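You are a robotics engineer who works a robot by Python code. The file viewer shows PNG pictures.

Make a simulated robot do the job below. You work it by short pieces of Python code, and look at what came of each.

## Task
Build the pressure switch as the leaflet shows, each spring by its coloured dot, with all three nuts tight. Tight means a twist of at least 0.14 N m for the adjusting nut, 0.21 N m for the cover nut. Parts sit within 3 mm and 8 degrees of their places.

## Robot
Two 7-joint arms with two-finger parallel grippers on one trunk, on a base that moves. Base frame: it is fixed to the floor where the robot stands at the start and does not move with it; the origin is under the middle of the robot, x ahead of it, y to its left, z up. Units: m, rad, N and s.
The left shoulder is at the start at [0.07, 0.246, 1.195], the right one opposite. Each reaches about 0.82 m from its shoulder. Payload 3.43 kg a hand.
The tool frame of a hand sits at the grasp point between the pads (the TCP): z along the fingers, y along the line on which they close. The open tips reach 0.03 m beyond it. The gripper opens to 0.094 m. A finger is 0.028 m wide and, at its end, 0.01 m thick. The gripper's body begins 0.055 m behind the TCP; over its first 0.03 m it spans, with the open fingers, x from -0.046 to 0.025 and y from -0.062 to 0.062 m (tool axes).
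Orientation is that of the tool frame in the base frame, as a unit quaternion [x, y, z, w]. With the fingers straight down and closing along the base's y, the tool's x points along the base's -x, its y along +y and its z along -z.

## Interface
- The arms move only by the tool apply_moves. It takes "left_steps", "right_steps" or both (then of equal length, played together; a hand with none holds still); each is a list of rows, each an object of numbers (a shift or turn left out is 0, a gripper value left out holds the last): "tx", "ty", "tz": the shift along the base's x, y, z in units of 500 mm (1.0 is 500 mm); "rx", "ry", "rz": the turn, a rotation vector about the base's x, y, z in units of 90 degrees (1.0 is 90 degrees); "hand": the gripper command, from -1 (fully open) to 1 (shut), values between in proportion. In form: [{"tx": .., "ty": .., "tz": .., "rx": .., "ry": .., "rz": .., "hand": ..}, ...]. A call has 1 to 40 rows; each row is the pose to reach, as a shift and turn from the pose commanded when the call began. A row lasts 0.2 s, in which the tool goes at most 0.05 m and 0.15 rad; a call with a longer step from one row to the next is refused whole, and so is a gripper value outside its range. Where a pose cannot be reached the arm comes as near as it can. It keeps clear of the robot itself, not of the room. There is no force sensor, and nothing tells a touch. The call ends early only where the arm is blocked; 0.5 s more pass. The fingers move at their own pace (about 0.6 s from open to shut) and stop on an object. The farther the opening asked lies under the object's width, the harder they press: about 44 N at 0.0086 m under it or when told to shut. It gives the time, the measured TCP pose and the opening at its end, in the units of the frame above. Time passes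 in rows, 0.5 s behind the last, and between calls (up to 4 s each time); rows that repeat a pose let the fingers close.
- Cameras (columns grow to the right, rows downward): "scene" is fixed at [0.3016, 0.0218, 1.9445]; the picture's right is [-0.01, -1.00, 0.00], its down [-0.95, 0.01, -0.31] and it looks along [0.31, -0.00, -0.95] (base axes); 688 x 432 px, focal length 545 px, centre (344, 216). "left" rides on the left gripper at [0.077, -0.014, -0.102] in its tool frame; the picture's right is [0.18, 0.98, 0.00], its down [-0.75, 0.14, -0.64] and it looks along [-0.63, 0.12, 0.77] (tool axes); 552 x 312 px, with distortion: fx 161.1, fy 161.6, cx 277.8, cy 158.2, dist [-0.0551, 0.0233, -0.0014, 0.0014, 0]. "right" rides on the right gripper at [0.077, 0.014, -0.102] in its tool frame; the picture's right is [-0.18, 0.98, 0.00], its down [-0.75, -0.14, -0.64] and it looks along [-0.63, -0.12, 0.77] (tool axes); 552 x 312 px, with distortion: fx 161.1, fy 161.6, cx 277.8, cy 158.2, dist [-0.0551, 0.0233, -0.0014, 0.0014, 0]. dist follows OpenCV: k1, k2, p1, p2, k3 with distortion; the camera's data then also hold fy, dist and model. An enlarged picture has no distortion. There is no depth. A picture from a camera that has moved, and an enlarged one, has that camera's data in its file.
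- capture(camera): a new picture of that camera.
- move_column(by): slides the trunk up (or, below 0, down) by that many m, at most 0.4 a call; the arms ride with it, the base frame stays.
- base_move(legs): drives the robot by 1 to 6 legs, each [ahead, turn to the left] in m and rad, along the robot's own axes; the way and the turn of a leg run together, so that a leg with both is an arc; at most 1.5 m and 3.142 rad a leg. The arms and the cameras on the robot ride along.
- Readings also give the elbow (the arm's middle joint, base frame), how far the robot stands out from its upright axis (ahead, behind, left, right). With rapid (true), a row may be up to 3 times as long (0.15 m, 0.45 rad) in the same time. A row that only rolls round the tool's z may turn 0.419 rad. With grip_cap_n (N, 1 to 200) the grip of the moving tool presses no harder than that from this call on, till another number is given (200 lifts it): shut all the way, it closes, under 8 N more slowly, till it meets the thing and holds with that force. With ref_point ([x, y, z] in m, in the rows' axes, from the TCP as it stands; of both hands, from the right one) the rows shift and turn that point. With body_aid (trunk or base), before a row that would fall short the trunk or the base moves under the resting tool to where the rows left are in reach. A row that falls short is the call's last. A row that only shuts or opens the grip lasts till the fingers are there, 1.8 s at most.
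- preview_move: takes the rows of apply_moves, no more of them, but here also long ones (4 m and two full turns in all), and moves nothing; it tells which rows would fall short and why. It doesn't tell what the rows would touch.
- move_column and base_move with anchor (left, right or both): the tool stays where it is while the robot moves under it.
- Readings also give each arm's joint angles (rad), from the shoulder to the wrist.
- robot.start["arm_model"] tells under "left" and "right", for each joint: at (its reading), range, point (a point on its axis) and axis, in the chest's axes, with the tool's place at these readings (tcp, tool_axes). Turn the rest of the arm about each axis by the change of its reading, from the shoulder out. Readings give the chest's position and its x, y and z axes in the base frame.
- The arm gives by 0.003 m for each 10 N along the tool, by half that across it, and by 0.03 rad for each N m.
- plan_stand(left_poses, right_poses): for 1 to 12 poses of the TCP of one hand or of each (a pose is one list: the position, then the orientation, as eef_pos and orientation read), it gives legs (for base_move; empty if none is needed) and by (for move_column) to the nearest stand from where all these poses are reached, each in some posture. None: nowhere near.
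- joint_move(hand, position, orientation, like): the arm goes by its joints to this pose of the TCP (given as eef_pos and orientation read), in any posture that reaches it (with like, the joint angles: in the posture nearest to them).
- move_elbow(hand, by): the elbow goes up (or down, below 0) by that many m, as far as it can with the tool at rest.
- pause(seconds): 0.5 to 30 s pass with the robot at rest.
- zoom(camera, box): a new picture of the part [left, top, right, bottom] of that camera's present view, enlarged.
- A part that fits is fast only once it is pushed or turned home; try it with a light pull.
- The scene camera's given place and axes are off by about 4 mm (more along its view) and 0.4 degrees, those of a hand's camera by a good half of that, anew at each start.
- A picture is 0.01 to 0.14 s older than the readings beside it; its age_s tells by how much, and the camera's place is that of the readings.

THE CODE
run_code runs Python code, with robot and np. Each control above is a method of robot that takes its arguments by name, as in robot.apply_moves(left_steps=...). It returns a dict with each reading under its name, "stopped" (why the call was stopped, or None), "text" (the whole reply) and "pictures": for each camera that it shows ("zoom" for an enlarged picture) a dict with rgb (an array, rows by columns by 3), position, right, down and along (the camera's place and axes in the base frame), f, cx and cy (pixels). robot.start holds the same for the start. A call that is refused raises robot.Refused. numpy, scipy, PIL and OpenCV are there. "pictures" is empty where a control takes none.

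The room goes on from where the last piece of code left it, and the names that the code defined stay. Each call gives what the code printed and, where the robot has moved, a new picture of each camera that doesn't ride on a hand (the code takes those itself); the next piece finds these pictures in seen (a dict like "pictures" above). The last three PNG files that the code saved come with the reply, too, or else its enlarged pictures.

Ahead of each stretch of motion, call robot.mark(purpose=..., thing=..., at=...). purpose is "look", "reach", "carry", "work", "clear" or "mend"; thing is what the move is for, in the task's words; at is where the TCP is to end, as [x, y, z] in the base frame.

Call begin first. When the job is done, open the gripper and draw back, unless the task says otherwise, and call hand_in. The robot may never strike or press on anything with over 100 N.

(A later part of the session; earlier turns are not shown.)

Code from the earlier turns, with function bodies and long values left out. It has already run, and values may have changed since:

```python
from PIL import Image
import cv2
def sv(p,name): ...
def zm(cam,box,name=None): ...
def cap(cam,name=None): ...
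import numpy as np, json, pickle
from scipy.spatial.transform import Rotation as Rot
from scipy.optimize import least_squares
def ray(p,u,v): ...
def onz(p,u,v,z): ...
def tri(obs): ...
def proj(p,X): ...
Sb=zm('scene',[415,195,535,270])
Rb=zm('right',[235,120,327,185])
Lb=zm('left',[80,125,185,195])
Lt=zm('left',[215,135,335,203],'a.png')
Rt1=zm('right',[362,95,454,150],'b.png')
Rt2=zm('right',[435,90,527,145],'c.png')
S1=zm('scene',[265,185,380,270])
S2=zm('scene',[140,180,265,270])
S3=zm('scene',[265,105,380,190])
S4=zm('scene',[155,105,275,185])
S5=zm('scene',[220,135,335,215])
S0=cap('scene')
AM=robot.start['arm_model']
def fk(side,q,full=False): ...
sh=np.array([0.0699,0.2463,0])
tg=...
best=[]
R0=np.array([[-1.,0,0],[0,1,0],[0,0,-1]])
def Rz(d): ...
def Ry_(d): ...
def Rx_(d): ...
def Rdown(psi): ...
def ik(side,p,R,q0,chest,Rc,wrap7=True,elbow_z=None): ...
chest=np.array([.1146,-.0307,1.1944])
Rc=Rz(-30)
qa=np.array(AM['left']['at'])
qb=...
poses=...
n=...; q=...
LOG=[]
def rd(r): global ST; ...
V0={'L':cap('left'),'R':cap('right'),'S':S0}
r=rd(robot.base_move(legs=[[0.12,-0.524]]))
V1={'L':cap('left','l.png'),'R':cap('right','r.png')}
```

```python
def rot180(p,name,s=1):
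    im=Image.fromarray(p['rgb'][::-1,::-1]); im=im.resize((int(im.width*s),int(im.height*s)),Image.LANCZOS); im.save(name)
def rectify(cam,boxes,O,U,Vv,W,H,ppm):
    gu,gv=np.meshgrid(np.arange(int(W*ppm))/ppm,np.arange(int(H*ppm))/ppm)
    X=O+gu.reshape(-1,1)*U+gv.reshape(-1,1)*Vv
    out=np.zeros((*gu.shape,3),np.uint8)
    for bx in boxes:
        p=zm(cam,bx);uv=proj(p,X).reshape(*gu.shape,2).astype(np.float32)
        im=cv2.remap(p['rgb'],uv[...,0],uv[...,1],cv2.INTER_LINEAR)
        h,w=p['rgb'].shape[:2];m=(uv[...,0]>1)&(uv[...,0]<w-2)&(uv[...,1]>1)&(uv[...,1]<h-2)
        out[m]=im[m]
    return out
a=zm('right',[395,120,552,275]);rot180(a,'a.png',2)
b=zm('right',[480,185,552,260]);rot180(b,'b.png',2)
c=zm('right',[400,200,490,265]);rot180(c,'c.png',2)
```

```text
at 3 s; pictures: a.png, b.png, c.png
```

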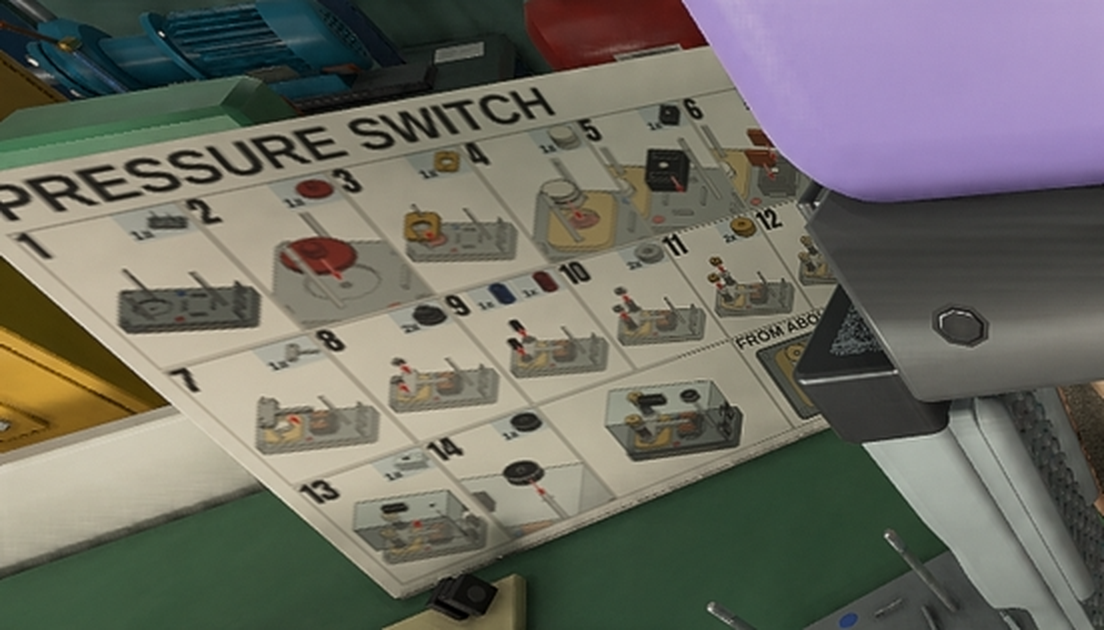

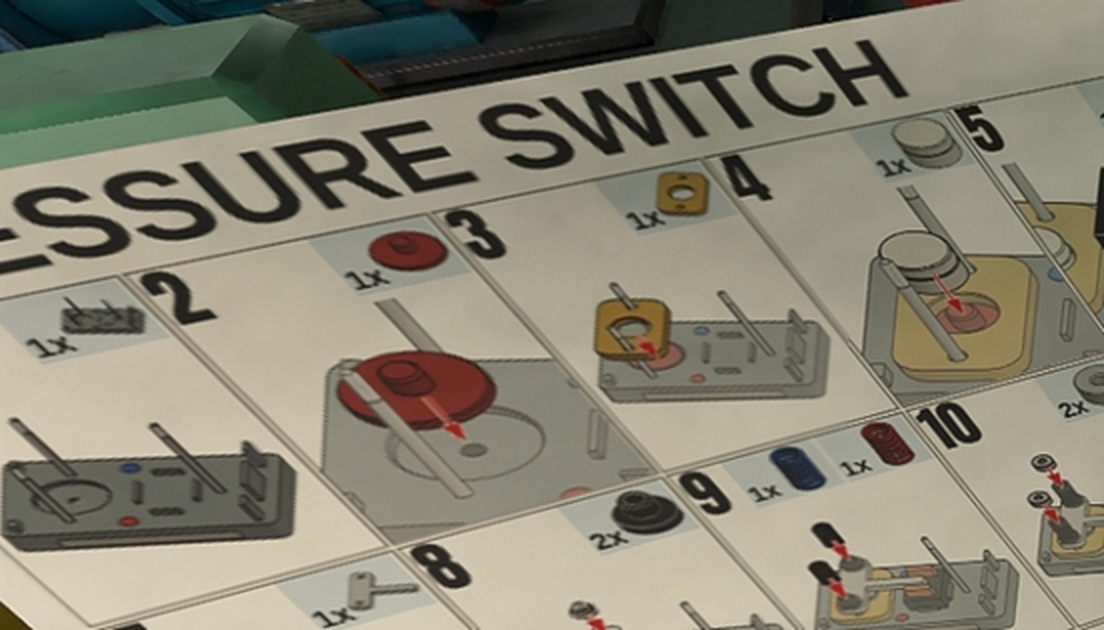

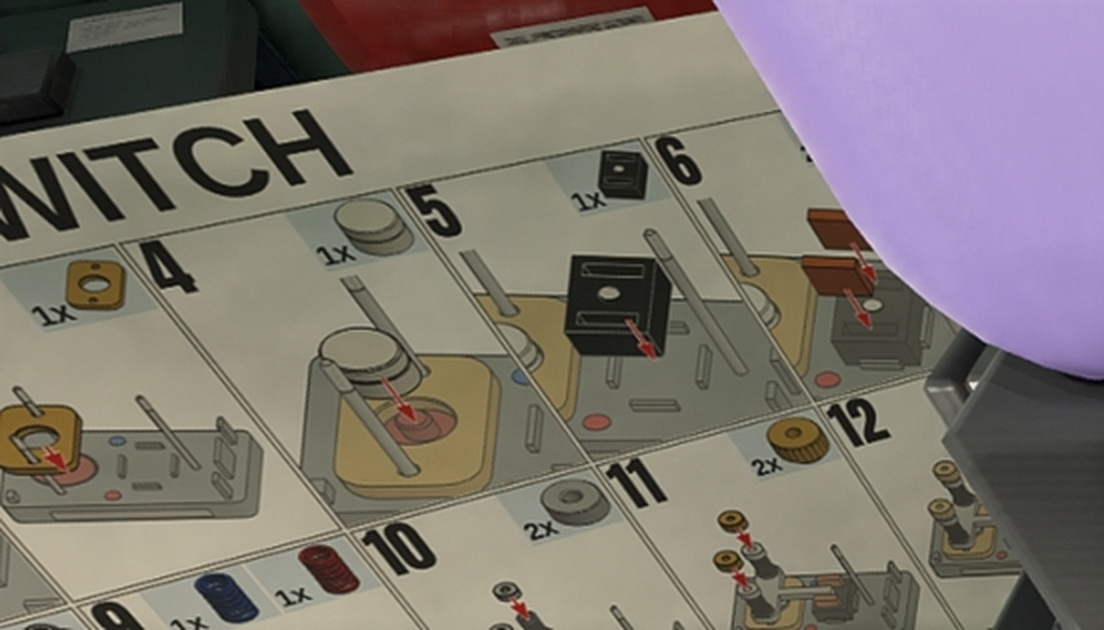

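```python
from scipy.ndimage import map_coordinates, gaussian_filter
SIZE={'scene':(688,432),'left':(552,312),'right':(552,312)}
def zat(cam,X,full,k=6.0,name=None):
    u,v=proj(full,X)[0];W,H=SIZE[cam];w,h=W/k,H/k
    l=min(max(u-w/2,0),W-w);t=min(max(v-h/2,0),H-h)
    return zm(cam,[int(round(l)),int(round(t)),int(round(l+w)),int(round(t+h))],name)
def circ(c,r,a): return np.c_[c[0]+r*np.cos(a),c[1]+r*np.sin(a),np.full(len(a),c[2])]
def edges(p,uv,nrm,w,sig=.8):
    im=gaussian_filter(p['rgb'].astype(float),(sig,sig,0))
    s=np.arange(-w,w+.01,.25);P=uv[:,None,:]+s[None,:,None]*nrm[:,None,:]
    pr=np.stack([map_coordinates(im[...,k],[P[...,1],P[...,0]],order=3,mode='nearest') for k in range(3)],-1)
    g=np.linalg.norm(np.gradient(pr,axis=1),axis=-1)*4
    i=np.argmax(g*np.exp(-.5*(s/w)**2),1);i=np.clip(i,1,len(s)-2);n=np.arange(len(i))
    a_,b_,c_=g[n,i-1],g[n,i],g[n,i+1];d=np.clip(.5*(a_-c_)/(a_-2*b_+c_-1e-9),-1,1)
    return uv+(s[i]+d*.25)[:,None]*nrm,b_
def fitcirc(p,c,r,arcs=((0,360),),ws=(6,3,2),fixr=False):
    c=np.array(c,float);a=np.radians(np.concatenate([np.arange(x,y,4.) for x,y in arcs]))
    for w in ws:
        uv=proj(p,circ(c,r,a));t=proj(p,circ(c,r,a+.01))-uv;t/=np.linalg.norm(t,axis=1)[:,None];n=np.c_[t[:,1],-t[:,0]]
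        e,g=edges(p,uv,n,w)
        def f(x): return np.sum((proj(p,circ([x[0],x[1],c[2]],r if fixr else x[2],a))-e)*n,1)
        s=least_squares(f,[c[0],c[1],r],loss='cauchy',f_scale=.4,x_scale=1e-3)
        c[:2]=s.x[:2]; r=r if fixr else s.x[2]
    return c,r,float(np.median(abs(s.fun)))
def sheet(items,name,cols=4,S=260):
    # items: (p, centre uv, half px, polylines, label)
    rows=(len(items)+cols-1)//cols;out=np.zeros((rows*S,cols*S,3),np.uint8)
    for i,(p,uv,h,pl,lab) in enumerate(items):
        k=S/(2*h);M=np.array([[k,0,S/2-k*uv[0]],[0,k,S/2-k*uv[1]]])
        im=cv2.warpAffine(p['rgb'],M,(S,S),flags=cv2.INTER_CUBIC)
        for L in pl:
            for q in (np.atleast_2d(L)@M[:,:2].T+M[:,2]):
                if np.all(abs(q)<5000): cv2.circle(im,(int(q[0]*16),int(q[1]*16)),14,(0,255,0),-1,cv2.LINE_AA,4)
        cv2.putText(im,lab,(3,14),0,.5,(255,255,0),1,cv2.LINE_AA)
        out[(i//cols)*S:(i//cols+1)*S,(i%cols)*S:(i%cols+1)*S]=im
    Image.fromarray(out).save(name)
A24=np.radians(np.arange(0,360,15.))
Z1={}
Z1['Lbase']=zat('left',[.615,-.238,.91],V1['L'],name='a.png')
Z1['Rbase']=zat('right',[.615,-.238,.91],V1['R'])
Z1['Lnut']=zat('left',[.59,.1,.9],V1['L'],name='b.png')
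Z1['Lfl']=zat('left',[.63,.31,.9],V1['L'])
Z1['Lcov']=zm('left',[365,110,480,180])
Z1['Llev']=zat('left',[.81,.33,.9],V1['L'])
Z1['Rpis']=zat('right',[.79,.03,.9],V1['R'],name='c.png')
Z1['Rblk']=zat('right',[.67,.03,.9],V1['R'])
```

```text
at 3 s; pictures: a.png, b.png, c.png
```

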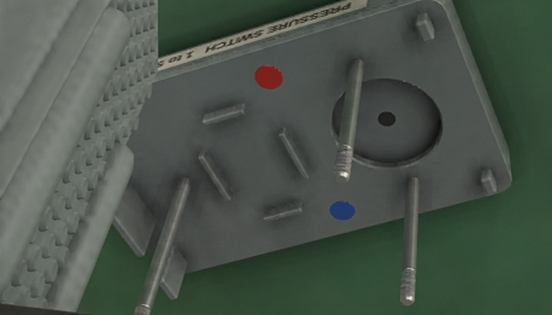

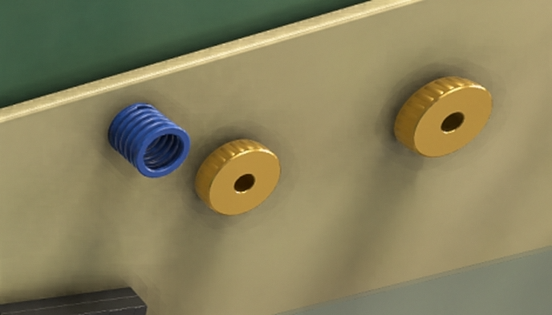

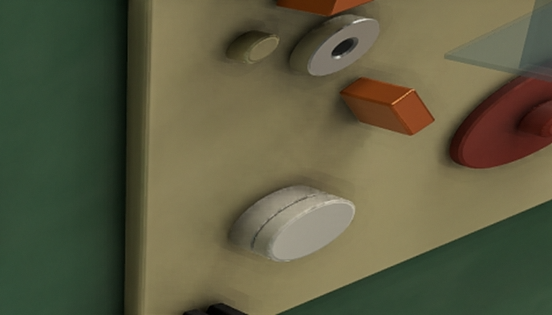

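```python
def sv2(items,name):
    ims=[p['rgb'] for p in items];h=max(i.shape[0] for i in ims);w=max(i.shape[1] for i in ims);n=len(ims);cols=2 if n>1 else 1;rows=(n+1)//2
    out=np.zeros((rows*h,cols*w,3),np.uint8)
    for k,i in enumerate(ims): out[(k//2)*h:(k//2)*h+i.shape[0],(k%2)*w:(k%2)*w+i.shape[1]]=i
    Image.fromarray(out).save(name)
sv2([Z1[k] for k in('Rbase','Lfl','Lcov','Llev','Rblk')],'a.png')
```

```text
at 3 s; pictures: a.png
```

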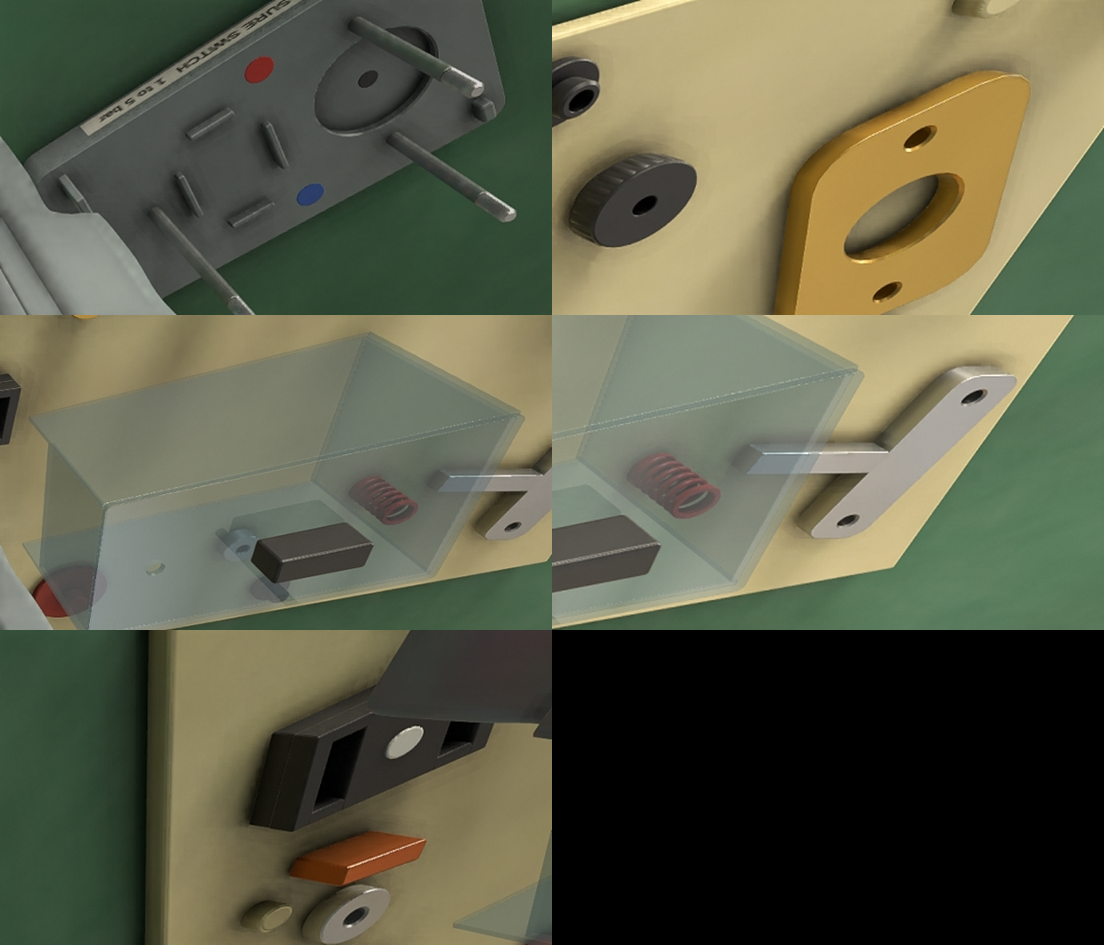

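```python
OBS=[]  # dict(cam,stop,p,name,uv,sig)
GUESS={'red':(.897,.006),'blue':(.897,.006),'port':(.893,.004),'nutA':(.903,.003),'nutB':(.903,.003),'cnut':(.903,.003),'button':(.91,.005),'fl_h1':(.895,.0038),'fl_h2':(.895,.0038),'fl_c':(.895,.015),'wash1':(.897,.0038),'piston':(.91,.0135),'lev_h1':(.897,.0038),'lev_h2':(.897,.0038),'covhole':(.97,.004)}
DBG=[]
def addc(cam,stop,p,name,u,v,ws=(4,2,1.5),arcs=((0,360),),sig=.4,zr=None):
    z,r=zr or GUESS[name];c,r,e=fitcirc(p,onz(p,u,v,z),r,arcs=arcs,ws=ws);uv=proj(p,c)[0]
    OBS[:]=[o for o in OBS if not(o['cam']==cam and o['stop']==stop and o['name']==name)]
    OBS.append(dict(cam=cam,stop=stop,p=p,name=name,uv=uv,sig=sig,r=r))
    pl=proj(p,circ(c,r,A24));DBG.append((p,uv,max(20,1.5*np.ptp(pl,axis=0).max()/2),[pl,uv],f'{cam[0]}{stop} {name} {r*1e3:.1f}'))
def addp(cam,stop,p,name,u,v,sig=1.):
    OBS[:]=[o for o in OBS if not(o['cam']==cam and o['stop']==stop and o['name']==name)]
    OBS.append(dict(cam=cam,stop=stop,p=p,name=name,uv=np.array([u,v],float),sig=sig))
for n,u,v in[('red',310,320),('blue',296,99),('port',190,211)]:addc('scene',0,Sb,n,u,v)
for n,u,v in[('red',273,108),('blue',291,201)]:addc('right',0,Rb,n,u,v)
for n,u,v in[('red',300,104),('blue',343,198),('port',392,157)]:addc('left',0,Lb,n,u,v)
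for n,u,v in[('red',269,77),('blue',342,210),('port',387,119)]:addc('left',1,Z1['Lbase'],n,u,v)
for n,u,v in[('red',259,69),('blue',310,194),('port',368,78)]:addc('right',1,Z1['Rbase'],n,u,v)
for n,u,v in[('nutA',271,299),('nutB',95,297),('button',438,169)]:addc('scene',0,S1,n,u,v)
for n,u,v in[('cnut',464,242),('fl_c',242,151),('fl_h1',257,225),('fl_h2',226,78)]:addc('scene',0,S2,n,u,v)
for n,u,v in[('wash1',442,393),('piston',478,188)]:addc('scene',0,S3,n,u,v)
for n,u,v in[('lev_h1',195,131),('lev_h2',124,281)]:addc('scene',0,S4,n,u,v)
addc('scene',0,S5,'covhole',494,196)
for n,u,v in[('nutA',182,156),('nutB',288,171),('cnut',411,214),('button',77,201)]:addc('left',0,Lt,n,u,v,ws=(2,1.5))
for n,u,v in[('nutA',154,203),('nutB',296,184),('cnut',469,199)]:addc('right',0,Rt1,n,u,v,ws=(2,1.5))
for n,u,v in[('fl_h1',240,207),('fl_h2',209,302),('fl_c',225,255)]:addc('right',0,Rt2,n,u,v,ws=(2,1.5))
for n,u,v in[('nutA',244,182),('nutB',453,122)]:addc('left',1,Z1['Lnut'],n,u,v)
for n,u,v in[('cnut',93,204),('fl_h1',368,137),('fl_h2',335,292),('fl_c',353,217)]:addc('left',1,Z1['Lfl'],n,u,v)
for n,u,v in[('lev_h2',422,82),('lev_h1',296,206)]:addc('left',1,Z1['Llev'],n,u,v)
addc('left',1,Z1['Lcov'],'covhole',155,254)
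for n,u,v in[('wash1',344,47),('piston',312,231)]:addc('right',1,Z1['Rpis'],n,u,v)
addc('right',1,Z1['Rblk'],'button',406,112)
sheet(DBG,'a.png',cols=8,S=160);DBG=[]
```

```text
at 3 s; pictures: a.png
```

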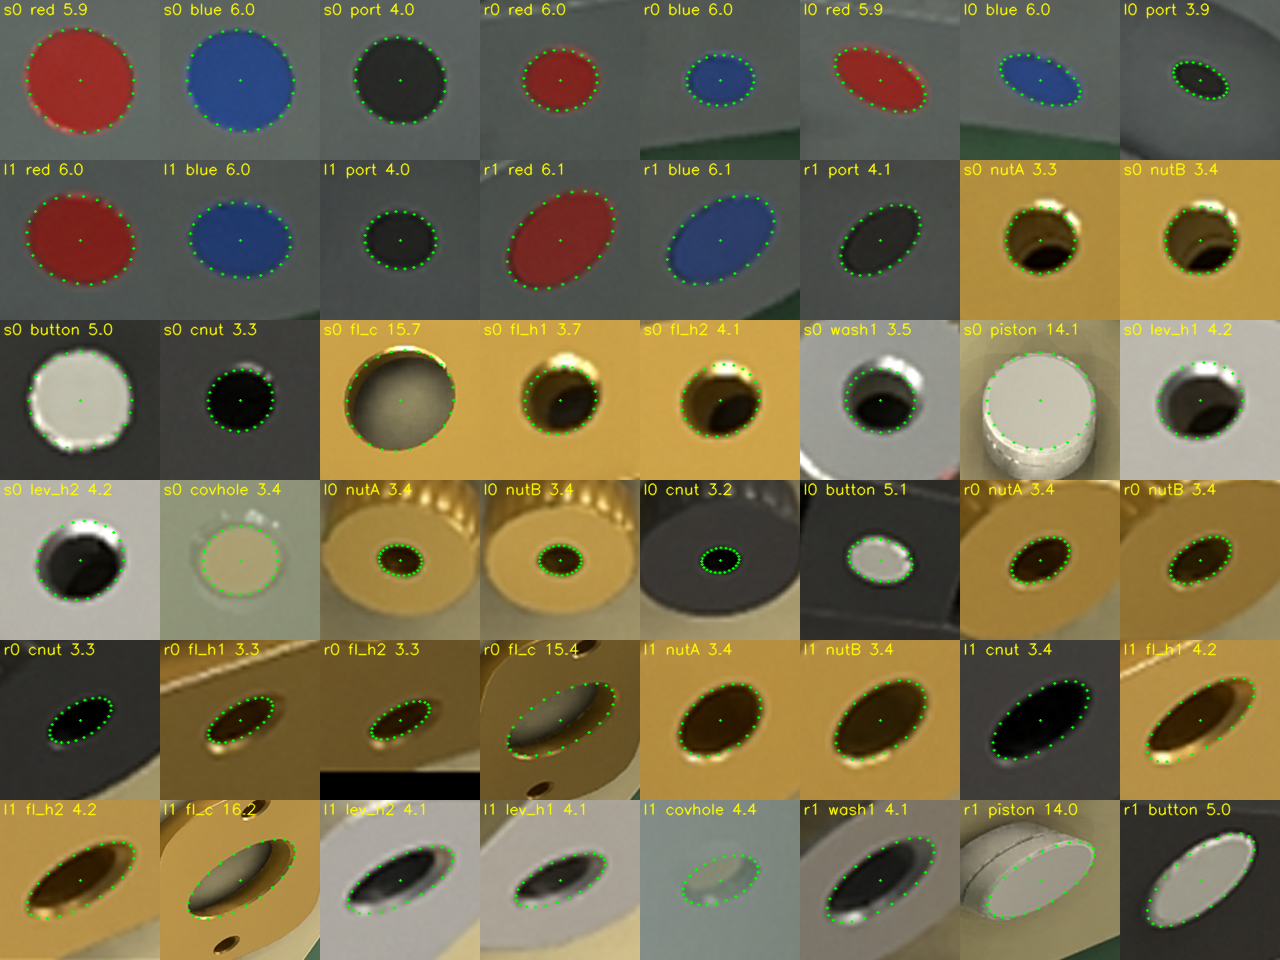

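```python
CAL={c:np.zeros(6) for c in('scene','left','right')};STOPD={};PTS={}
def corr(p,cam,stop=None,d=None,ds=None):
    d=CAL[cam] if d is None else d
    if ds is None: ds=STOPD.get((cam,stop),np.zeros(6))
    Rm=np.array([p['right'],p['down'],p['along']],float).T
    U,_,Vt=np.linalg.svd(Rm);Rm=U@Vt
    pos=np.array(p['position'])+Rm@d[:3];Rn=Rm@Rot.from_rotvec(d[3:]).as_matrix()
    if cam!='scene':
        piv=np.array(p['position'])+Rm@np.array([0,0,.1286])
        Rs=Rot.from_rotvec(ds[3:]).as_matrix();pos=piv+Rs@(pos-piv)+ds[:3];Rn=Rs@Rn
    q=dict(p);q.update(position=pos,right=Rn[:,0],down=Rn[:,1],along=Rn[:,2]);return q
SP,SR=.0004,.0008
EXTRA=[]
def BA(verbose=True):
    from scipy.sparse import lil_matrix
    cnt={}
    for o in OBS: cnt[o['name']]=cnt.get(o['name'],0)+1
    names=sorted(n for n in cnt if cnt[n]>1);ob=[o for o in OBS if o['name'] in names]
    stops=sorted({(o['cam'],o['stop']) for o in ob if o['cam']!='scene'},key=str);cams=['scene','left','right']
    for n in names:
        if n not in PTS: PTS[n]=tri([(corr(o['p'],o['cam'],o['stop']),*o['uv']) for o in ob if o['name']==n])[0]
    x0=np.concatenate([CAL[c] for c in cams]+[STOPD.get(s,np.zeros(6)) for s in stops]+[PTS[n] for n in names])
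    i_s={s:18+6*i for i,s in enumerate(stops)};i_p={n:18+6*len(stops)+3*i for i,n in enumerate(names)}
    pri=np.r_[.004,.004,.006,[.006]*3,([.002]*3+[.004]*3)*2,([SP]*3+[SR]*3)*len(stops)]
    def fo(o,x):
        ci=6*cams.index(o['cam']);si=i_s.get((o['cam'],o['stop']));ds=x[si:si+6] if si else np.zeros(6)
        return (proj(corr(o['p'],o['cam'],d=x[ci:ci+6],ds=ds),x[i_p[o['name']]:][:3])[0]-o['uv'])/o['sig']
    def ex(x):
        P={n:x[i:i+3] for n,i in i_p.items()};C={c:x[6*i:6*i+6] for i,c in enumerate(cams)}
        return np.concatenate([np.atleast_1d(e(P,C)) for e in EXTRA]) if EXTRA else np.zeros(0)
    x=x0.copy()
    for it in range(6):
        rows=[];res=[];raw=[]
        for o in ob:
            r0=fo(o,x);ci=6*cams.index(o['cam']);si=i_s.get((o['cam'],o['stop']))
            idx=list(range(ci,ci+6))+(list(range(si,si+6)) if si else [])+list(range(i_p[o['name']],i_p[o['name']]+3))
            J=np.zeros((2,len(x)))
            for k in idx: x[k]+=1e-6;J[:,k]=(fo(o,x)-r0)/1e-6;x[k]-=1e-6
            w=1/np.sqrt(1+(r0@r0)/6) if it>1 else 1
            rows.append(J*w);res.append(r0*w);raw.append(r0*o['sig'])
        J=np.zeros((len(pri),len(x)));J[np.arange(len(pri)),np.arange(len(pri))]=1/pri;rows.append(J);res.append(x[:len(pri)]/pri)
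        e0=ex(x)
        if len(e0):
            J=np.zeros((len(e0),len(x)))
            for k in range(len(x)): x[k]+=1e-6;J[:,k]=(ex(x)-e0)/1e-6;x[k]-=1e-6
            rows.append(J);res.append(e0)
        J=np.vstack(rows);rr=np.concatenate(res);H=J.T@J;x-=np.linalg.solve(H,J.T@rr)
    sd=np.sqrt(np.diag(np.linalg.inv(H)))
    for i,c in enumerate(cams): CAL[c]=x[6*i:6*i+6].copy()
    for s,i in i_s.items(): STOPD[s]=x[i:i+6].copy()
    for n,i in i_p.items(): PTS[n]=x[i:i+3].copy()
    print('rms px',np.sqrt(np.mean(np.square(raw))),'chi2/n',rr@rr/(len(rr)-len(x)))
    for i,c in enumerate(cams): print(c,np.round(CAL[c]*1e3,2),'sd',np.round(sd[6*i:6*i+6]*1e3,2))
    if verbose:
        for s in stops[-verbose if verbose is not True else 0:]: print(s,np.round(STOPD[s]*1e3,2))
        for n,i in i_p.items(): print(n,PTS[n],np.round(sd[i:i+3]*1e3,2))
    for o,r_ in zip(ob,raw):
        if np.linalg.norm(r_)>3*o['sig']: print('  big',o['cam'],o['stop'],o['name'],np.round(r_,1))
for o in OBS:
    if o['name'] in('fl_h1','fl_h2','fl_c','wash1','covhole','lev_h1','lev_h2'): o['sig']=.9
EXTRA.append(lambda P,C:np.array([P['red'][2]-P['blue'][2],P['nutA'][2]-P['nutB'][2],P['fl_h1'][2]-P['fl_h2'][2],P['lev_h1'][2]-P['lev_h2'][2]])/.0001)
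BA()
```

```text
rms px 0.22588010567653924 chi2/n 0.42818661943048725
scene [-1.66 -3.6   1.08  1.8   2.63 -2.94] sd [2.78 3.05 2.87 3.08 2.66 2.24]
left [-0.57 -1.18 -2.5   0.48  0.55  0.53] sd [1.32 1.37 1.49 1.92 2.03 1.91]
right [ 0.71  0.46  2.12 -2.5  -0.99  2.51] sd [1.11 1.46 1.35 2.23 2.13 1.94]
('left', 0) [ 0.15  0.    0.33  0.1  -0.44 -0.35]
('left', 1) [-0.23  0.09 -0.28  0.17  0.41  0.36]
('right', 0) [-0.16  0.   -0.25 -0.36  0.46  0.49]
('right', 1) [ 0.21 -0.11  0.2   0.03 -0.66 -0.6 ]
blue [ 0.6609 -0.2309  0.8968] [2.69 1.53 2.3 ]
button [0.6465 0.0246 0.9035] [2.63 1.75 2.25]
cnut [0.6219 0.2514 0.9012] [2.64 2.41 2.26]
covhole [0.719  0.093  0.9725] [2.88 2.03 2.13]
fl_c [0.6645 0.3497 0.8942] [2.96 2.91 2.44]
fl_h1 [0.6319 0.3406 0.8938] [2.8  2.82 2.41]
fl_h2 [0.698  0.3597 0.8938] [3.11 2.99 2.41]
lev_h1 [0.8513 0.3534 0.8937] [3.85 3.21 2.55]
lev_h2 [0.7864 0.3757 0.8937] [3.54 3.2  2.55]
nutA [0.5936 0.0904 0.9012] [2.39 1.84 2.19]
nutB [0.5948 0.159  0.9012] [2.45 2.05 2.19]
piston [0.8153 0.0074 0.9046] [3.42 2.01 2.34]
port [ 0.6211 -0.1919  0.8917] [2.5  1.44 2.31]
red [ 0.5801 -0.2297  0.8967] [2.32 1.38 2.3 ]
wash1 [0.7279 0.0229 0.8939] [3.04 1.92 2.38]
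at 3 s; pictures: none, as the robot has not moved
```

```python
F1=zm('left',[165,105,257,175]);F2=zm('left',[305,120,397,190]);F3=zm('left',[140,100,410,250],'c.png')
def up(p,name,s=2): Image.fromarray(p['rgb']).resize((int(p['rgb'].shape[1]*s),int(p['rgb'].shape[0]*s)),Image.BICUBIC).save(name)
up(F1,'a.png');up(F2,'b.png');up(F3,'c.png')
for V,k in((V0,0),(V1,1)):
  for s,c in(('left','L'),('right','R')):
    p=V[c];Rm=np.array([p['right'],p['down'],p['along']]).T;L=LOG[k];Rt=Rot.from_quat(L[s+'_orientation']).as_matrix()
    print(s,Rt.T@(p['position']-np.array(L[s+'_eef_pos'])),Rm.T@(np.array(L[s+'_eef_pos'])-p['position']),(Rt.T@Rm).T.ravel())
```

```text
left [ 0.0769 -0.014  -0.1012] [-0.0004 -0.005   0.1278] [ 0.1841  0.9829  0.0002 -0.7537  0.1413 -0.6418 -0.6309  0.118   0.7669]
right [ 0.0782  0.0148 -0.1021] [-0.0002 -0.0047  0.1293] [-0.1837  0.983   0.0002 -0.7526 -0.1406 -0.6433 -0.6323 -0.1182  0.7657]
left [ 0.0757 -0.0136 -0.1025] [-0.0005 -0.0072  0.128 ] [ 0.1852  0.9827  0.0017 -0.7518  0.143  -0.6437 -0.6329  0.1179  0.7652]
right [ 0.0769  0.0143 -0.1   ] [ 0.0002 -0.0041  0.1269] [-0.1823  0.9832  0.0019 -0.7543 -0.1387 -0.6418 -0.6308 -0.1186  0.7669]
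at 3 s; pictures: a.png, b.png, c.png
```

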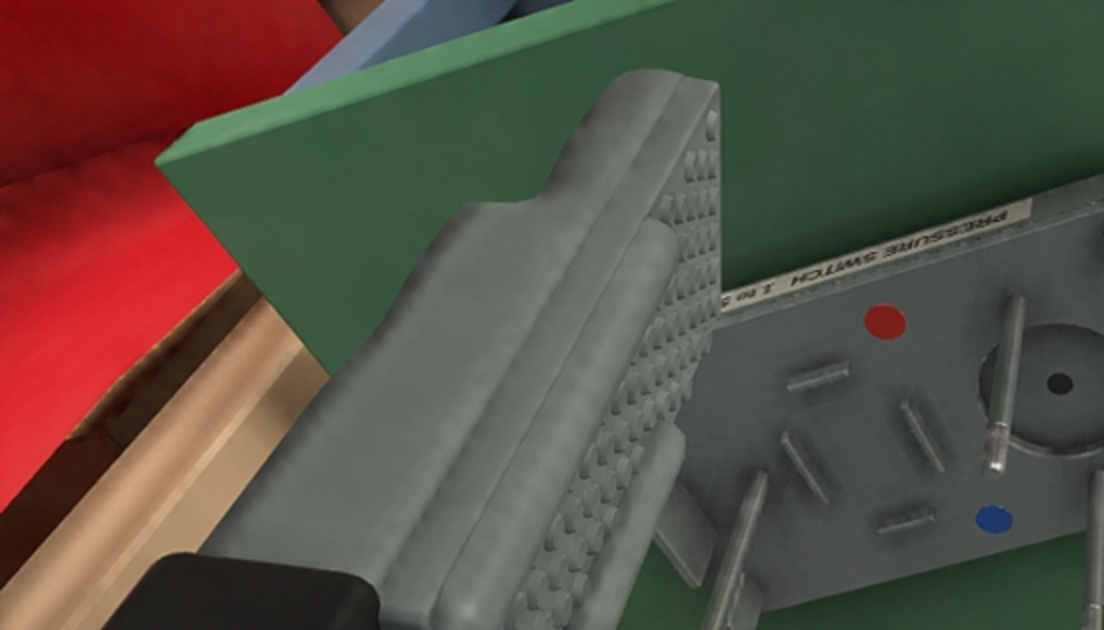

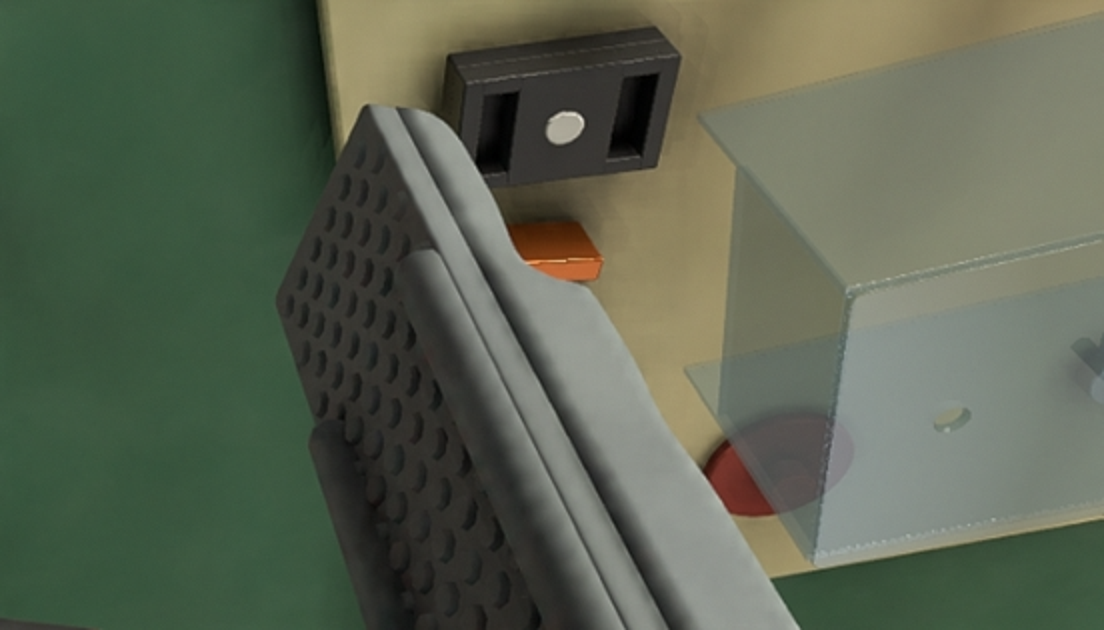

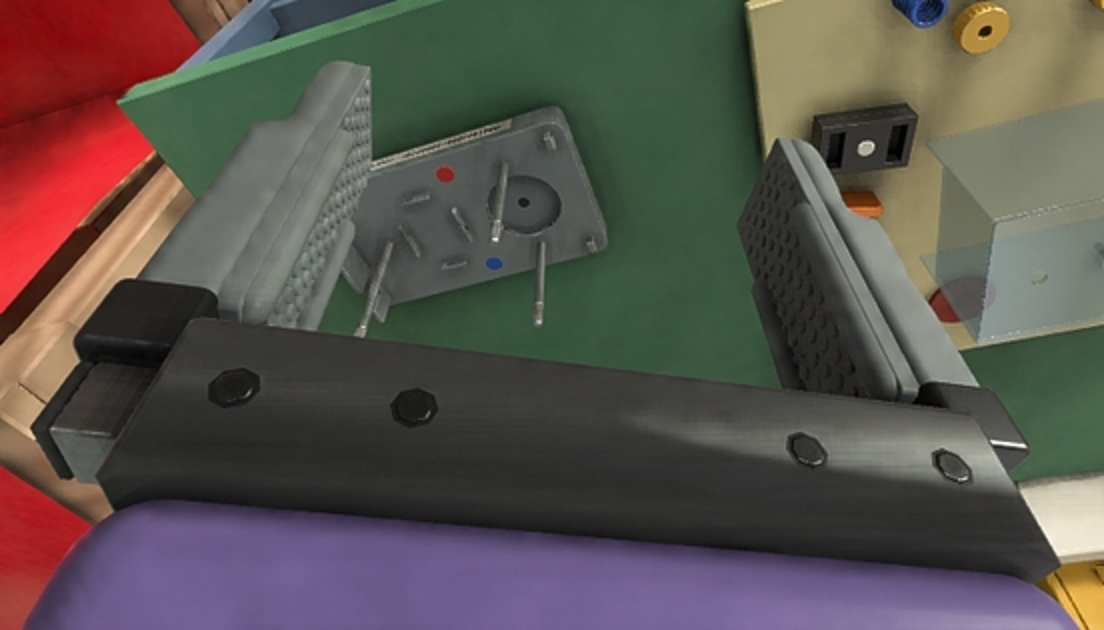

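```python
import copy
sav=(copy.deepcopy(CAL),copy.deepcopy(STOPD),copy.deepcopy(PTS))
SP,SR=1e-6,1e-6;STOPD.clear();BA(False)
SP,SR=.0005,.001;BA(False)
# nominal mount
def mount(side):
    s=1 if side=='left' else -1
    al=np.array([-0.6317,0.118*s,0.7662]);al/=np.linalg.norm(al)
    rt=np.array([0.1837*s,0.983,0]);rt-=al*(al@rt);rt/=np.linalg.norm(rt)
    return np.array([.077,-.014*s,-.1017]),np.array([rt,np.cross(al,rt),al]).T
def intool(p,side,cal=True):
    t,Rm=mount(side);q=dict(p);q.update(position=t,right=Rm[:,0],down=Rm[:,1],along=Rm[:,2])
    return corr(q,side,ds=np.zeros(6)) if cal else q
def onplane(p,u,v,ax,val):
    o,d=ray(p,u,v);return o+d*(val-o[ax])/d[ax]
for cal in(False,True):
  for p,u,v,y in[(F1,359,42,-.047),(F1,360,162,-.047),(F2,183,52.5,.047),(F2,138.5,151,.047)]:
    q=intool(p,'left',cal);print(cal,onplane(q,u,v,1,y),onplane(q,u,v,2,.03))
```

```text
rms px 0.4799017951685975 chi2/n 1.1011489970183026
scene [-1.05 -5.17  1.52 -0.07  2.11 -0.75] sd [2.74 2.97 2.53 2.86 2.57 2.07]
left [-0.31 -3.04 -3.27 -3.34 -0.1   0.63] sd [1.22 1.3  1.45 1.52 1.62 1.69]
right [ 1.78  1.69  2.35  1.69 -2.46  3.22] sd [0.98 1.38 1.32 1.99 2.   1.76]
  big left 1 red [-0.1 -1.4]
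  big left 1 blue [-0.1 -2.1]
  big left 1 port [-0.2 -1.6]
  big right 0 cnut [-0.4 -1.1]
  big right 1 piston [-0.1  1.5]
rms px 0.22476281238048368 chi2/n 0.38910345058198087
scene [-1.63 -3.52  1.09  1.89  2.57 -3.13] sd [2.81 3.07 3.   3.12 2.71 2.29]
left [-0.62 -1.04 -2.42  0.73  0.73  0.53] sd [1.36 1.39 1.51 2.03 2.13 1.99]
right [ 0.58  0.42  2.11 -2.6  -0.79  2.48] sd [1.16 1.48 1.37 2.31 2.2  2.01]
False [ 0.0062 -0.047   0.0379] [ 0.0102 -0.0451  0.03  ]
False [-0.0241 -0.047   0.0376] [-0.0186 -0.0452  0.03  ]
False [0.0125 0.047  0.0249] [0.0099 0.0494 0.03  ]
False [-0.0134  0.047   0.0246] [-0.0172  0.0496  0.03  ]
True [ 0.0105 -0.047   0.0329] [ 0.012  -0.0463  0.03  ]
True [-0.0189 -0.047   0.0325] [-0.0171 -0.0464  0.03  ]
True [0.0138 0.047  0.0257] [0.0116 0.0491 0.03  ]
True [-0.0125  0.047   0.0254] [-0.0157  0.0492  0.03  ]
at 3 s; pictures: none, as the robot has not moved
```

```python
G1=zm('left',[180,100,272,152]);G2=zm('left',[290,122,382,174])
sheet([(G1,proj(G1,(lambda o,d:o+d)(*ray(F1,359,42)))[0],25,[proj(G1,(lambda o,d:o+d)(*ray(F1,359,42)))],'a'),(G1,proj(G1,(lambda o,d:o+d)(*ray(F1,360,162)))[0],25,[proj(G1,(lambda o,d:o+d)(*ray(F1,360,162)))],'b'),
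(G2,proj(G2,(lambda o,d:o+d)(*ray(F2,183,52.5)))[0],25,[proj(G2,(lambda o,d:o+d)(*ray(F2,183,52.5)))],'c'),(G2,proj(G2,(lambda o,d:o+d)(*ray(F2,138.5,151)))[0],25,[proj(G2,(lambda o,d:o+d)(*ray(F2,138.5,151)))],'d')],'a.png',cols=2,S=400)
print([proj(G,(lambda o,d:o+d)(*ray(F,u,v)))[0] for G,F,u,v in[(G1,F1,359,42),(G1,F1,360,162),(G2,F2,183,52.5),(G2,F2,138.5,151)]])
up(G1,'b.png');up(G2,'c.png')
```

```text
[array([296.2707,  87.1548]), array([297.6233, 247.0864]), array([242.6379,  59.4924]), array([183.2343, 190.9995])]
at 3 s; pictures: a.png, b.png, c.png
```

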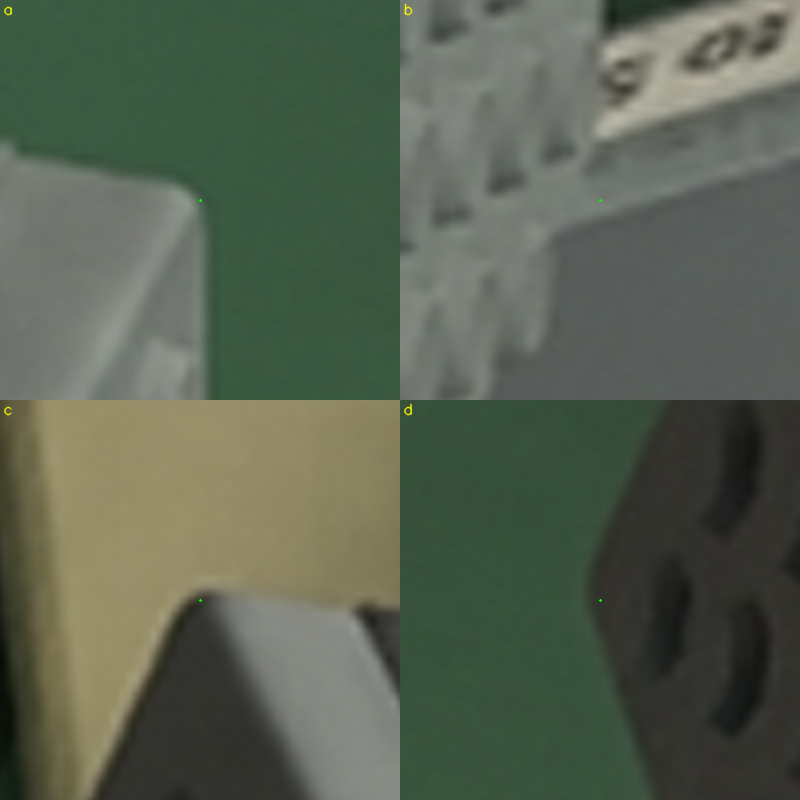

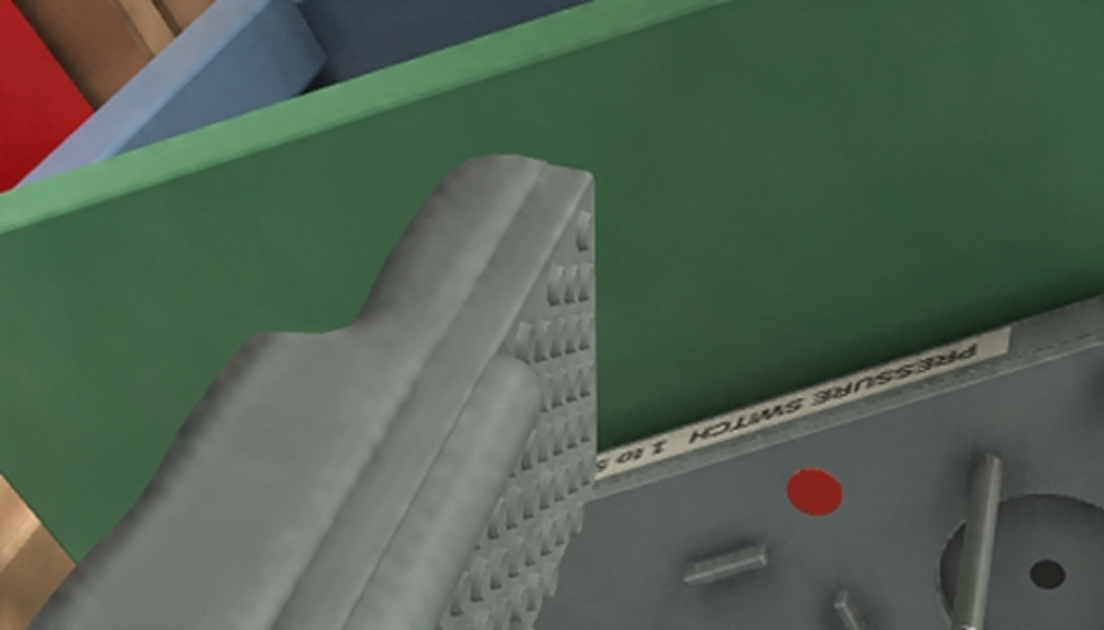

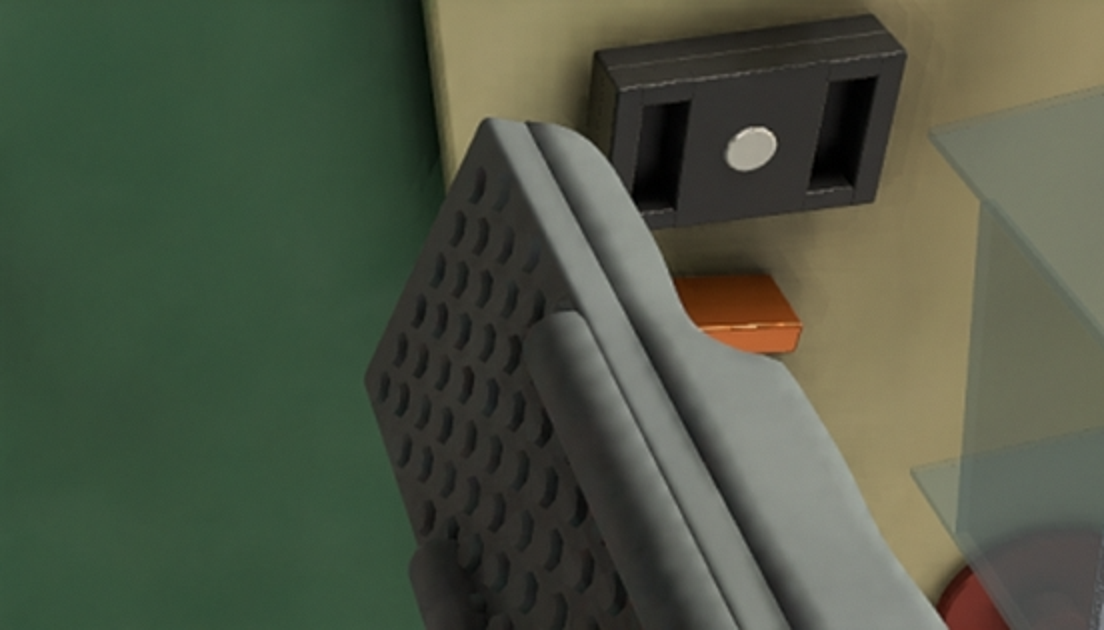

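```python
import inspect
FREE={'pad':np.array([.014,.001,.03])};PADOBS=[(G1,296.8,85.6,+1,-1,.094,1.),(G1,298,243,-1,-1,.094,3.),(G2,241.8,58.2,+1,+1,.094,1.),(G2,181.2,190.6,-1,+1,.094,1.)]
def padres(P,C):
    a_,e_,z_=P['pad'];out=[(a_-.014)/.0005,(e_-.001)/.001,(z_-.03)/.0007]
    for p,u,v,sx,sy,op,sg in PADOBS:
        q=corr(intool(p,'left',False),'left',d=C['left'],ds=np.zeros(6))
        out+=list((proj(q,[sx*a_,sy*(op/2+e_),z_])[0]-[u,v])/sg)
    return np.array(out)
EXTRA.append(padres)
def BA(verbose=True,show=None):
    cnt={}
    for o in OBS: cnt[o['name']]=cnt.get(o['name'],0)+1
    names=sorted(n for n in cnt if cnt[n]>1);ob=[o for o in OBS if o['name'] in names]
    stops=list(dict.fromkeys((o['cam'],o['stop']) for o in ob if o['cam']!='scene'));cams=['scene','left','right']
    for n in names:
        if n not in PTS: PTS[n]=tri([(corr(o['p'],o['cam'],o['stop']),*o['uv']) for o in ob if o['name']==n])[0]
    for n in FREE:
        if n not in PTS: PTS[n]=FREE[n].copy()
    names+=list(FREE)
    x0=np.concatenate([CAL[c] for c in cams]+[STOPD.get(s,np.zeros(6)) for s in stops]+[PTS[n] for n in names])
    i_s={s:18+6*i for i,s in enumerate(stops)};i_p={n:18+6*len(stops)+3*i for i,n in enumerate(names)}
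    pri=np.r_[.004,.004,.006,[.006]*3,([.002]*3+[.004]*3)*2,([SP]*3+[SR]*3)*len(stops)]
    def fo(o,x):
        ci=6*cams.index(o['cam']);si=i_s.get((o['cam'],o['stop']));ds=x[si:si+6] if si else np.zeros(6)
        return (proj(corr(o['p'],o['cam'],d=x[ci:ci+6],ds=ds),x[i_p[o['name']]:][:3])[0]-o['uv'])/o['sig']
    def ex(x):
        P={n:x[i:i+3] for n,i in i_p.items()};C={c:x[6*i:6*i+6] for i,c in enumerate(cams)}
        return np.concatenate([np.atleast_1d(e(P,C)) for e in EXTRA]) if EXTRA else np.zeros(0)
    x=x0.copy()
    for it in range(4):
        rows=[];res=[];raw=[]
        for o in ob:
            r0=fo(o,x);ci=6*cams.index(o['cam']);si=i_s.get((o['cam'],o['stop']))
            idx=list(range(ci,ci+6))+(list(range(si,si+6)) if si else [])+list(range(i_p[o['name']],i_p[o['name']]+3))
            J=np.zeros((2,len(x)))
            for k in idx: x[k]+=1e-6;J[:,k]=(fo(o,x)-r0)/1e-6;x[k]-=1e-6
            w=1/np.sqrt(1+(r0@r0)/6) if it>1 else 1
            rows.append(J*w);res.append(r0*w);raw.append(r0*o['sig'])
        J=np.zeros((len(pri),len(x)));J[np.arange(len(pri)),np.arange(len(pri))]=1/pri;rows.append(J);res.append(x[:len(pri)]/pri)
        e0=ex(x)
        if len(e0):
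            J=np.zeros((len(e0),len(x)))
            for k in list(range(18))+list(range(len(pri),len(x))): x[k]+=1e-6;J[:,k]=(ex(x)-e0)/1e-6;x[k]-=1e-6
            rows.append(J);res.append(e0)
        J=np.vstack(rows);rr=np.concatenate(res);H=J.T@J;x-=np.linalg.solve(H,J.T@rr)
    sd=np.sqrt(np.diag(np.linalg.inv(H)))
    for i,c in enumerate(cams): CAL[c]=x[6*i:6*i+6].copy()
    for s,i in i_s.items(): STOPD[s]=x[i:i+6].copy()
    for n,i in i_p.items(): PTS[n]=x[i:i+3].copy()
    print('rms px %.2f chi2/n %.2f extra max %.1f'%(np.sqrt(np.mean(np.square(raw))),rr@rr/(len(rr)-len(x)),abs(e0).max()))
    for i,c in enumerate(cams): print(c,np.round(CAL[c]*1e3,2),'sd',np.round(sd[6*i:6*i+6]*1e3,2))
    if verbose:
        for s in stops[-4:]: print(s,np.round(STOPD[s]*1e3,2))
        for n,i in i_p.items():
            if show is None or n in show: print(n,PTS[n],np.round(sd[i:i+3]*1e3,2))
    for o,r_ in zip(ob,raw):
        if np.linalg.norm(r_)>3*o['sig']: print('  big',o['cam'],o['stop'],o['name'],np.round(r_,1))
for n,u,v in[('red',407,246),('blue',0,0),('port',524,287)]:
    if u: addc('left',1,G1,n,u,v)
addc('left',1,G2,'button',375,74)
addp('scene',0,Sb,'sRtop',241,239);addp('scene',0,Sb,'sBtop',230,39);addp('scene',0,Sb,'sCtop',563,122)
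addp('left',0,Lb,'sRtop',285,209);addp('left',0,Lb,'sBtop',329,291);addp('left',0,Lb,'sCtop',71,254)
addp('right',0,Rb,'sRtop',344,183);addp('right',0,Rb,'sBtop',355,267);addp('right',0,Rb,'sCtop',183,272)
addp('left',1,Z1['Lbase'],'sRtop',342,178);addp('left',1,Z1['Lbase'],'sBtop',407,302)
addp('right',1,Z1['Rbase'],'sRtop',480,92);addp('right',1,Z1['Rbase'],'sBtop',513,216)
BA()
Sc=corr(S3,'scene');print('dia',onz(Sc,275,173,.903),onz(Sc,277,182,.892))
# leaflet
Sl=corr(zm('scene',[330,0,560,120]),'scene');Rl=corr(a,'right',1)
def r180(p,u,v,s=2): return p['rgb'].shape[1]-1-u/s,p['rgb'].shape[0]-1-v/s
print('leaf BL',tri([(Sl,25,306),(Rl,*r180(a,393,598))]),'7',tri([(Sl,50,75),(Rl,*r180(a,186,380))]))
```

```text
rms px 0.37 chi2/n 0.50 extra max 1.1
scene [-2.39 -1.43  4.48  0.89  3.67 -4.8 ] sd [2.31 2.59 1.98 2.58 2.22 1.65]
left [-1.56 -2.35 -3.33  2.21  1.3  -1.15] sd [0.32 0.52 1.29 1.89 1.83 1.32]
right [ 0.25 -0.46  1.95 -1.33  0.48  0.79] sd [0.93 1.13 1.25 2.04 1.92 1.5 ]
('right', 0) [-0.15  0.06 -0.32 -0.52  0.59  0.46]
('left', 0) [ 0.13  0.05  0.46  0.11 -0.43 -0.51]
('left', 1) [-0.16  0.01 -0.33  0.26  0.4   0.44]
('right', 1) [ 0.15 -0.16  0.21  0.12 -0.88 -0.48]
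blue [ 0.6575 -0.2301  0.8982] [1.63 0.98 1.9 ]
button [0.6426 0.0243 0.905 ] [1.59 0.68 1.85]
cnut [0.6179 0.2497 0.9024] [1.66 0.99 1.91]
covhole [0.715  0.0924 0.973 ] [1.82 0.83 1.87]
fl_c [0.66   0.3474 0.8955] [1.91 1.37 2.07]
fl_h1 [0.6276 0.3384 0.8952] [1.8  1.28 2.04]
fl_h2 [0.6933 0.3574 0.8952] [2.01 1.38 2.04]
lev_h1 [0.8457 0.3514 0.8948] [2.49 1.47 2.17]
lev_h2 [0.7812 0.3735 0.8948] [2.28 1.47 2.17]
nutA [0.5901 0.0895 0.9024] [1.46 0.66 1.84]
nutB [0.5911 0.1578 0.9024] [1.51 0.78 1.84]
piston [0.8104 0.0073 0.9063] [2.12 0.89 1.95]
port [ 0.6179 -0.1913  0.8932] [1.5  0.86 1.9 ]
red [ 0.5773 -0.229   0.8982] [1.38 0.9  1.9 ]
sBtop [ 0.6522 -0.1911  0.9749] [1.55 0.88 1.72]
sCtop [ 0.6169 -0.2917  0.9944] [1.5  1.12 1.79]
sRtop [ 0.5839 -0.1902  0.9745] [1.36 0.81 1.71]
wash1 [0.7235 0.0226 0.8956] [1.89 0.85 1.98]
pad [0.0138 0.0004 0.0299] [0.16 0.42 0.66]
dia [0.8185 0.0913 0.903 ] [0.8198 0.0911 0.892 ]
leaf BL (array([0.917 , 0.0296, 0.8838]), array([0.0002, 0.0002])) 7 (array([1.0042, 0.0118, 1.0335]), array([0.0005, 0.0005]))
at 3 s; pictures: 058_zoom.png
```

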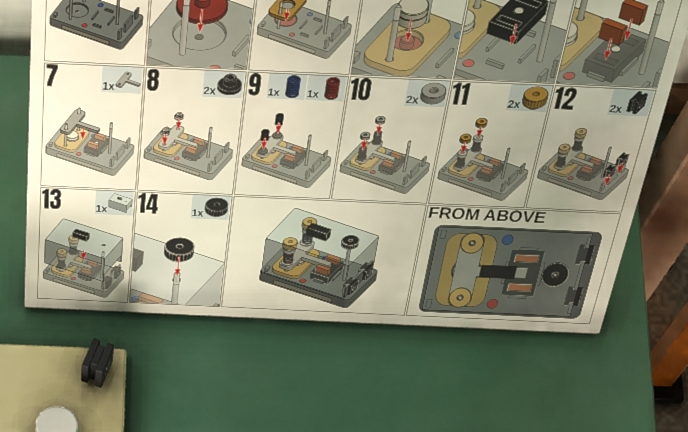

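```python
S1f=seen['scene'];S1f=cap('scene')
print('bin corner',tri([(S1f,538,398),(V1['R'],268,49),(V0['R'],211,42),(V1['L'],160,33)]))
print('wood corner',tri([(S1f,632,249),(V1['L'],127,193)]))
print('table corner',tri([(S1f,561,305),(V1['R'],306,110),(V0['R'],216,119),(V1['L'],168,121)]))
CH=np.array(ST['chest position']);RC=np.array(ST['chest axes']).T
def wfk(side,q):
    p,R,P,Ax=fk(side,q,True);return CH+RC@p,RC@R,CH+P@RC.T
qL=np.array(ST['left_joint angles']);print(wfk('left',qL)[0])
qt,n,el=ik('left',[.819,.091,1.10],Rdown(0),[2.12,.86,.41,1.32,-.64,-1.2,.93],CH,RC,elbow_z=.13);print(qt,n)
for s in np.linspace(0,1,9):
    p,R,P=wfk('left',qL+(qt-qL)*s);print(round(s,2),p,'tip',p+.03*R[:,2],'cam',p+R@[.077,-.014,-.102])
def look_pose(cam,tgt,off=14):
    d=np.array(tgt)-cam;az=np.degrees(np.arctan2(d[1],d[0]));pit=np.degrees(np.arctan2(d[2],np.hypot(*d[:2])))
    R=Rz(az+3)@Ry_(-(90+pit-off))@R0
    return np.array(cam)-R@np.array([.077,.014,-.102]),R
pR,RR=look_pose(np.array([.385,-.52,1.07]),[.617,-.235,.94]);print(pR,RR,Rot.from_matrix(RR).as_quat())
qR=np.array(ST['right_joint angles']);q,n,el=ik('right',pR,RR,qR,CH,RC,elbow_z=.12);print(q,n,wfk('right',q)[2])
up(V1['R'],'a.png')
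```

```text
bin corner (array([ 0.2953, -0.4059,  0.6723]), array([0.0022, 0.0056, 0.0032, 0.0058]))
wood corner (array([ 0.5399, -0.4777,  1.0321]), array([0.0004, 0.0004]))
table corner (array([ 0.4708, -0.4032,  0.8781]), array([0.0033, 0.0002, 0.0023, 0.0021]))
[ 0.4654 -0.1054  1.1378]
[ 2.4481  0.9009  0.4893  1.3176 -0.4833 -1.7023  1.1358] 2.7969442917119876e-06
0.0 [ 0.4654 -0.1054  1.1378] tip [ 0.4654 -0.1054  1.1078] cam [ 0.3919 -0.0785  1.2397]
0.12 [ 0.5739 -0.1805  1.1667] tip [ 0.5831 -0.1922  1.1407] cam [ 0.4688 -0.1407  1.2292]
0.25 [ 0.6604 -0.2253  1.225 ] tip [ 0.6752 -0.2452  1.2082] cam [ 0.5428 -0.1797  1.2497]
0.38 [ 0.7101 -0.2427  1.2797] tip [ 0.7246 -0.2677  1.2719] cam [ 0.5945 -0.1864  1.276 ]
0.5 [ 0.7285 -0.2399  1.3   ] tip [ 0.7382 -0.268   1.2963] cam [ 0.6255 -0.1645  1.2842]
0.62 [ 0.7362 -0.2156  1.2724] tip [ 0.7399 -0.2445  1.2654] cam [ 0.6499 -0.1203  1.2698]
0.75 [ 0.7533 -0.1576  1.2072] tip [ 0.7532 -0.183   1.1914] cam [ 0.6777 -0.0606  1.2449]
0.88 [ 0.7849 -0.0538  1.1366] tip [ 0.7842 -0.0694  1.1109] cam [0.7095 0.0066 1.2213]
1.0 [0.819 0.091 1.1  ] tip [0.819 0.091 1.07 ] cam [0.742 0.077 1.202]
[ 0.4715 -0.4253  1.078 ] [[-0.3254 -0.8075  0.492 ]
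 [-0.4455  0.5899  0.6735]
 [-0.8341  0.     -0.5517]] [-0.3989  0.7853  0.2144  0.4221]
[ 2.3801  0.9051  0.5135  1.8368  0.2327 -0.9047 -1.3902] 1.0312925787338413e-06 [[ 0.0859 -0.2186  1.1954]
 [ 0.051  -0.2783  1.1954]
 [ 0.0483 -0.3559  1.2342]
 [ 0.0698 -0.5428  1.3154]
 [ 0.1728 -0.5645  1.28  ]
 [ 0.378  -0.5531  1.1828]
 [ 0.4051 -0.5161  1.1525]]
at 3 s; pictures: a.png
```

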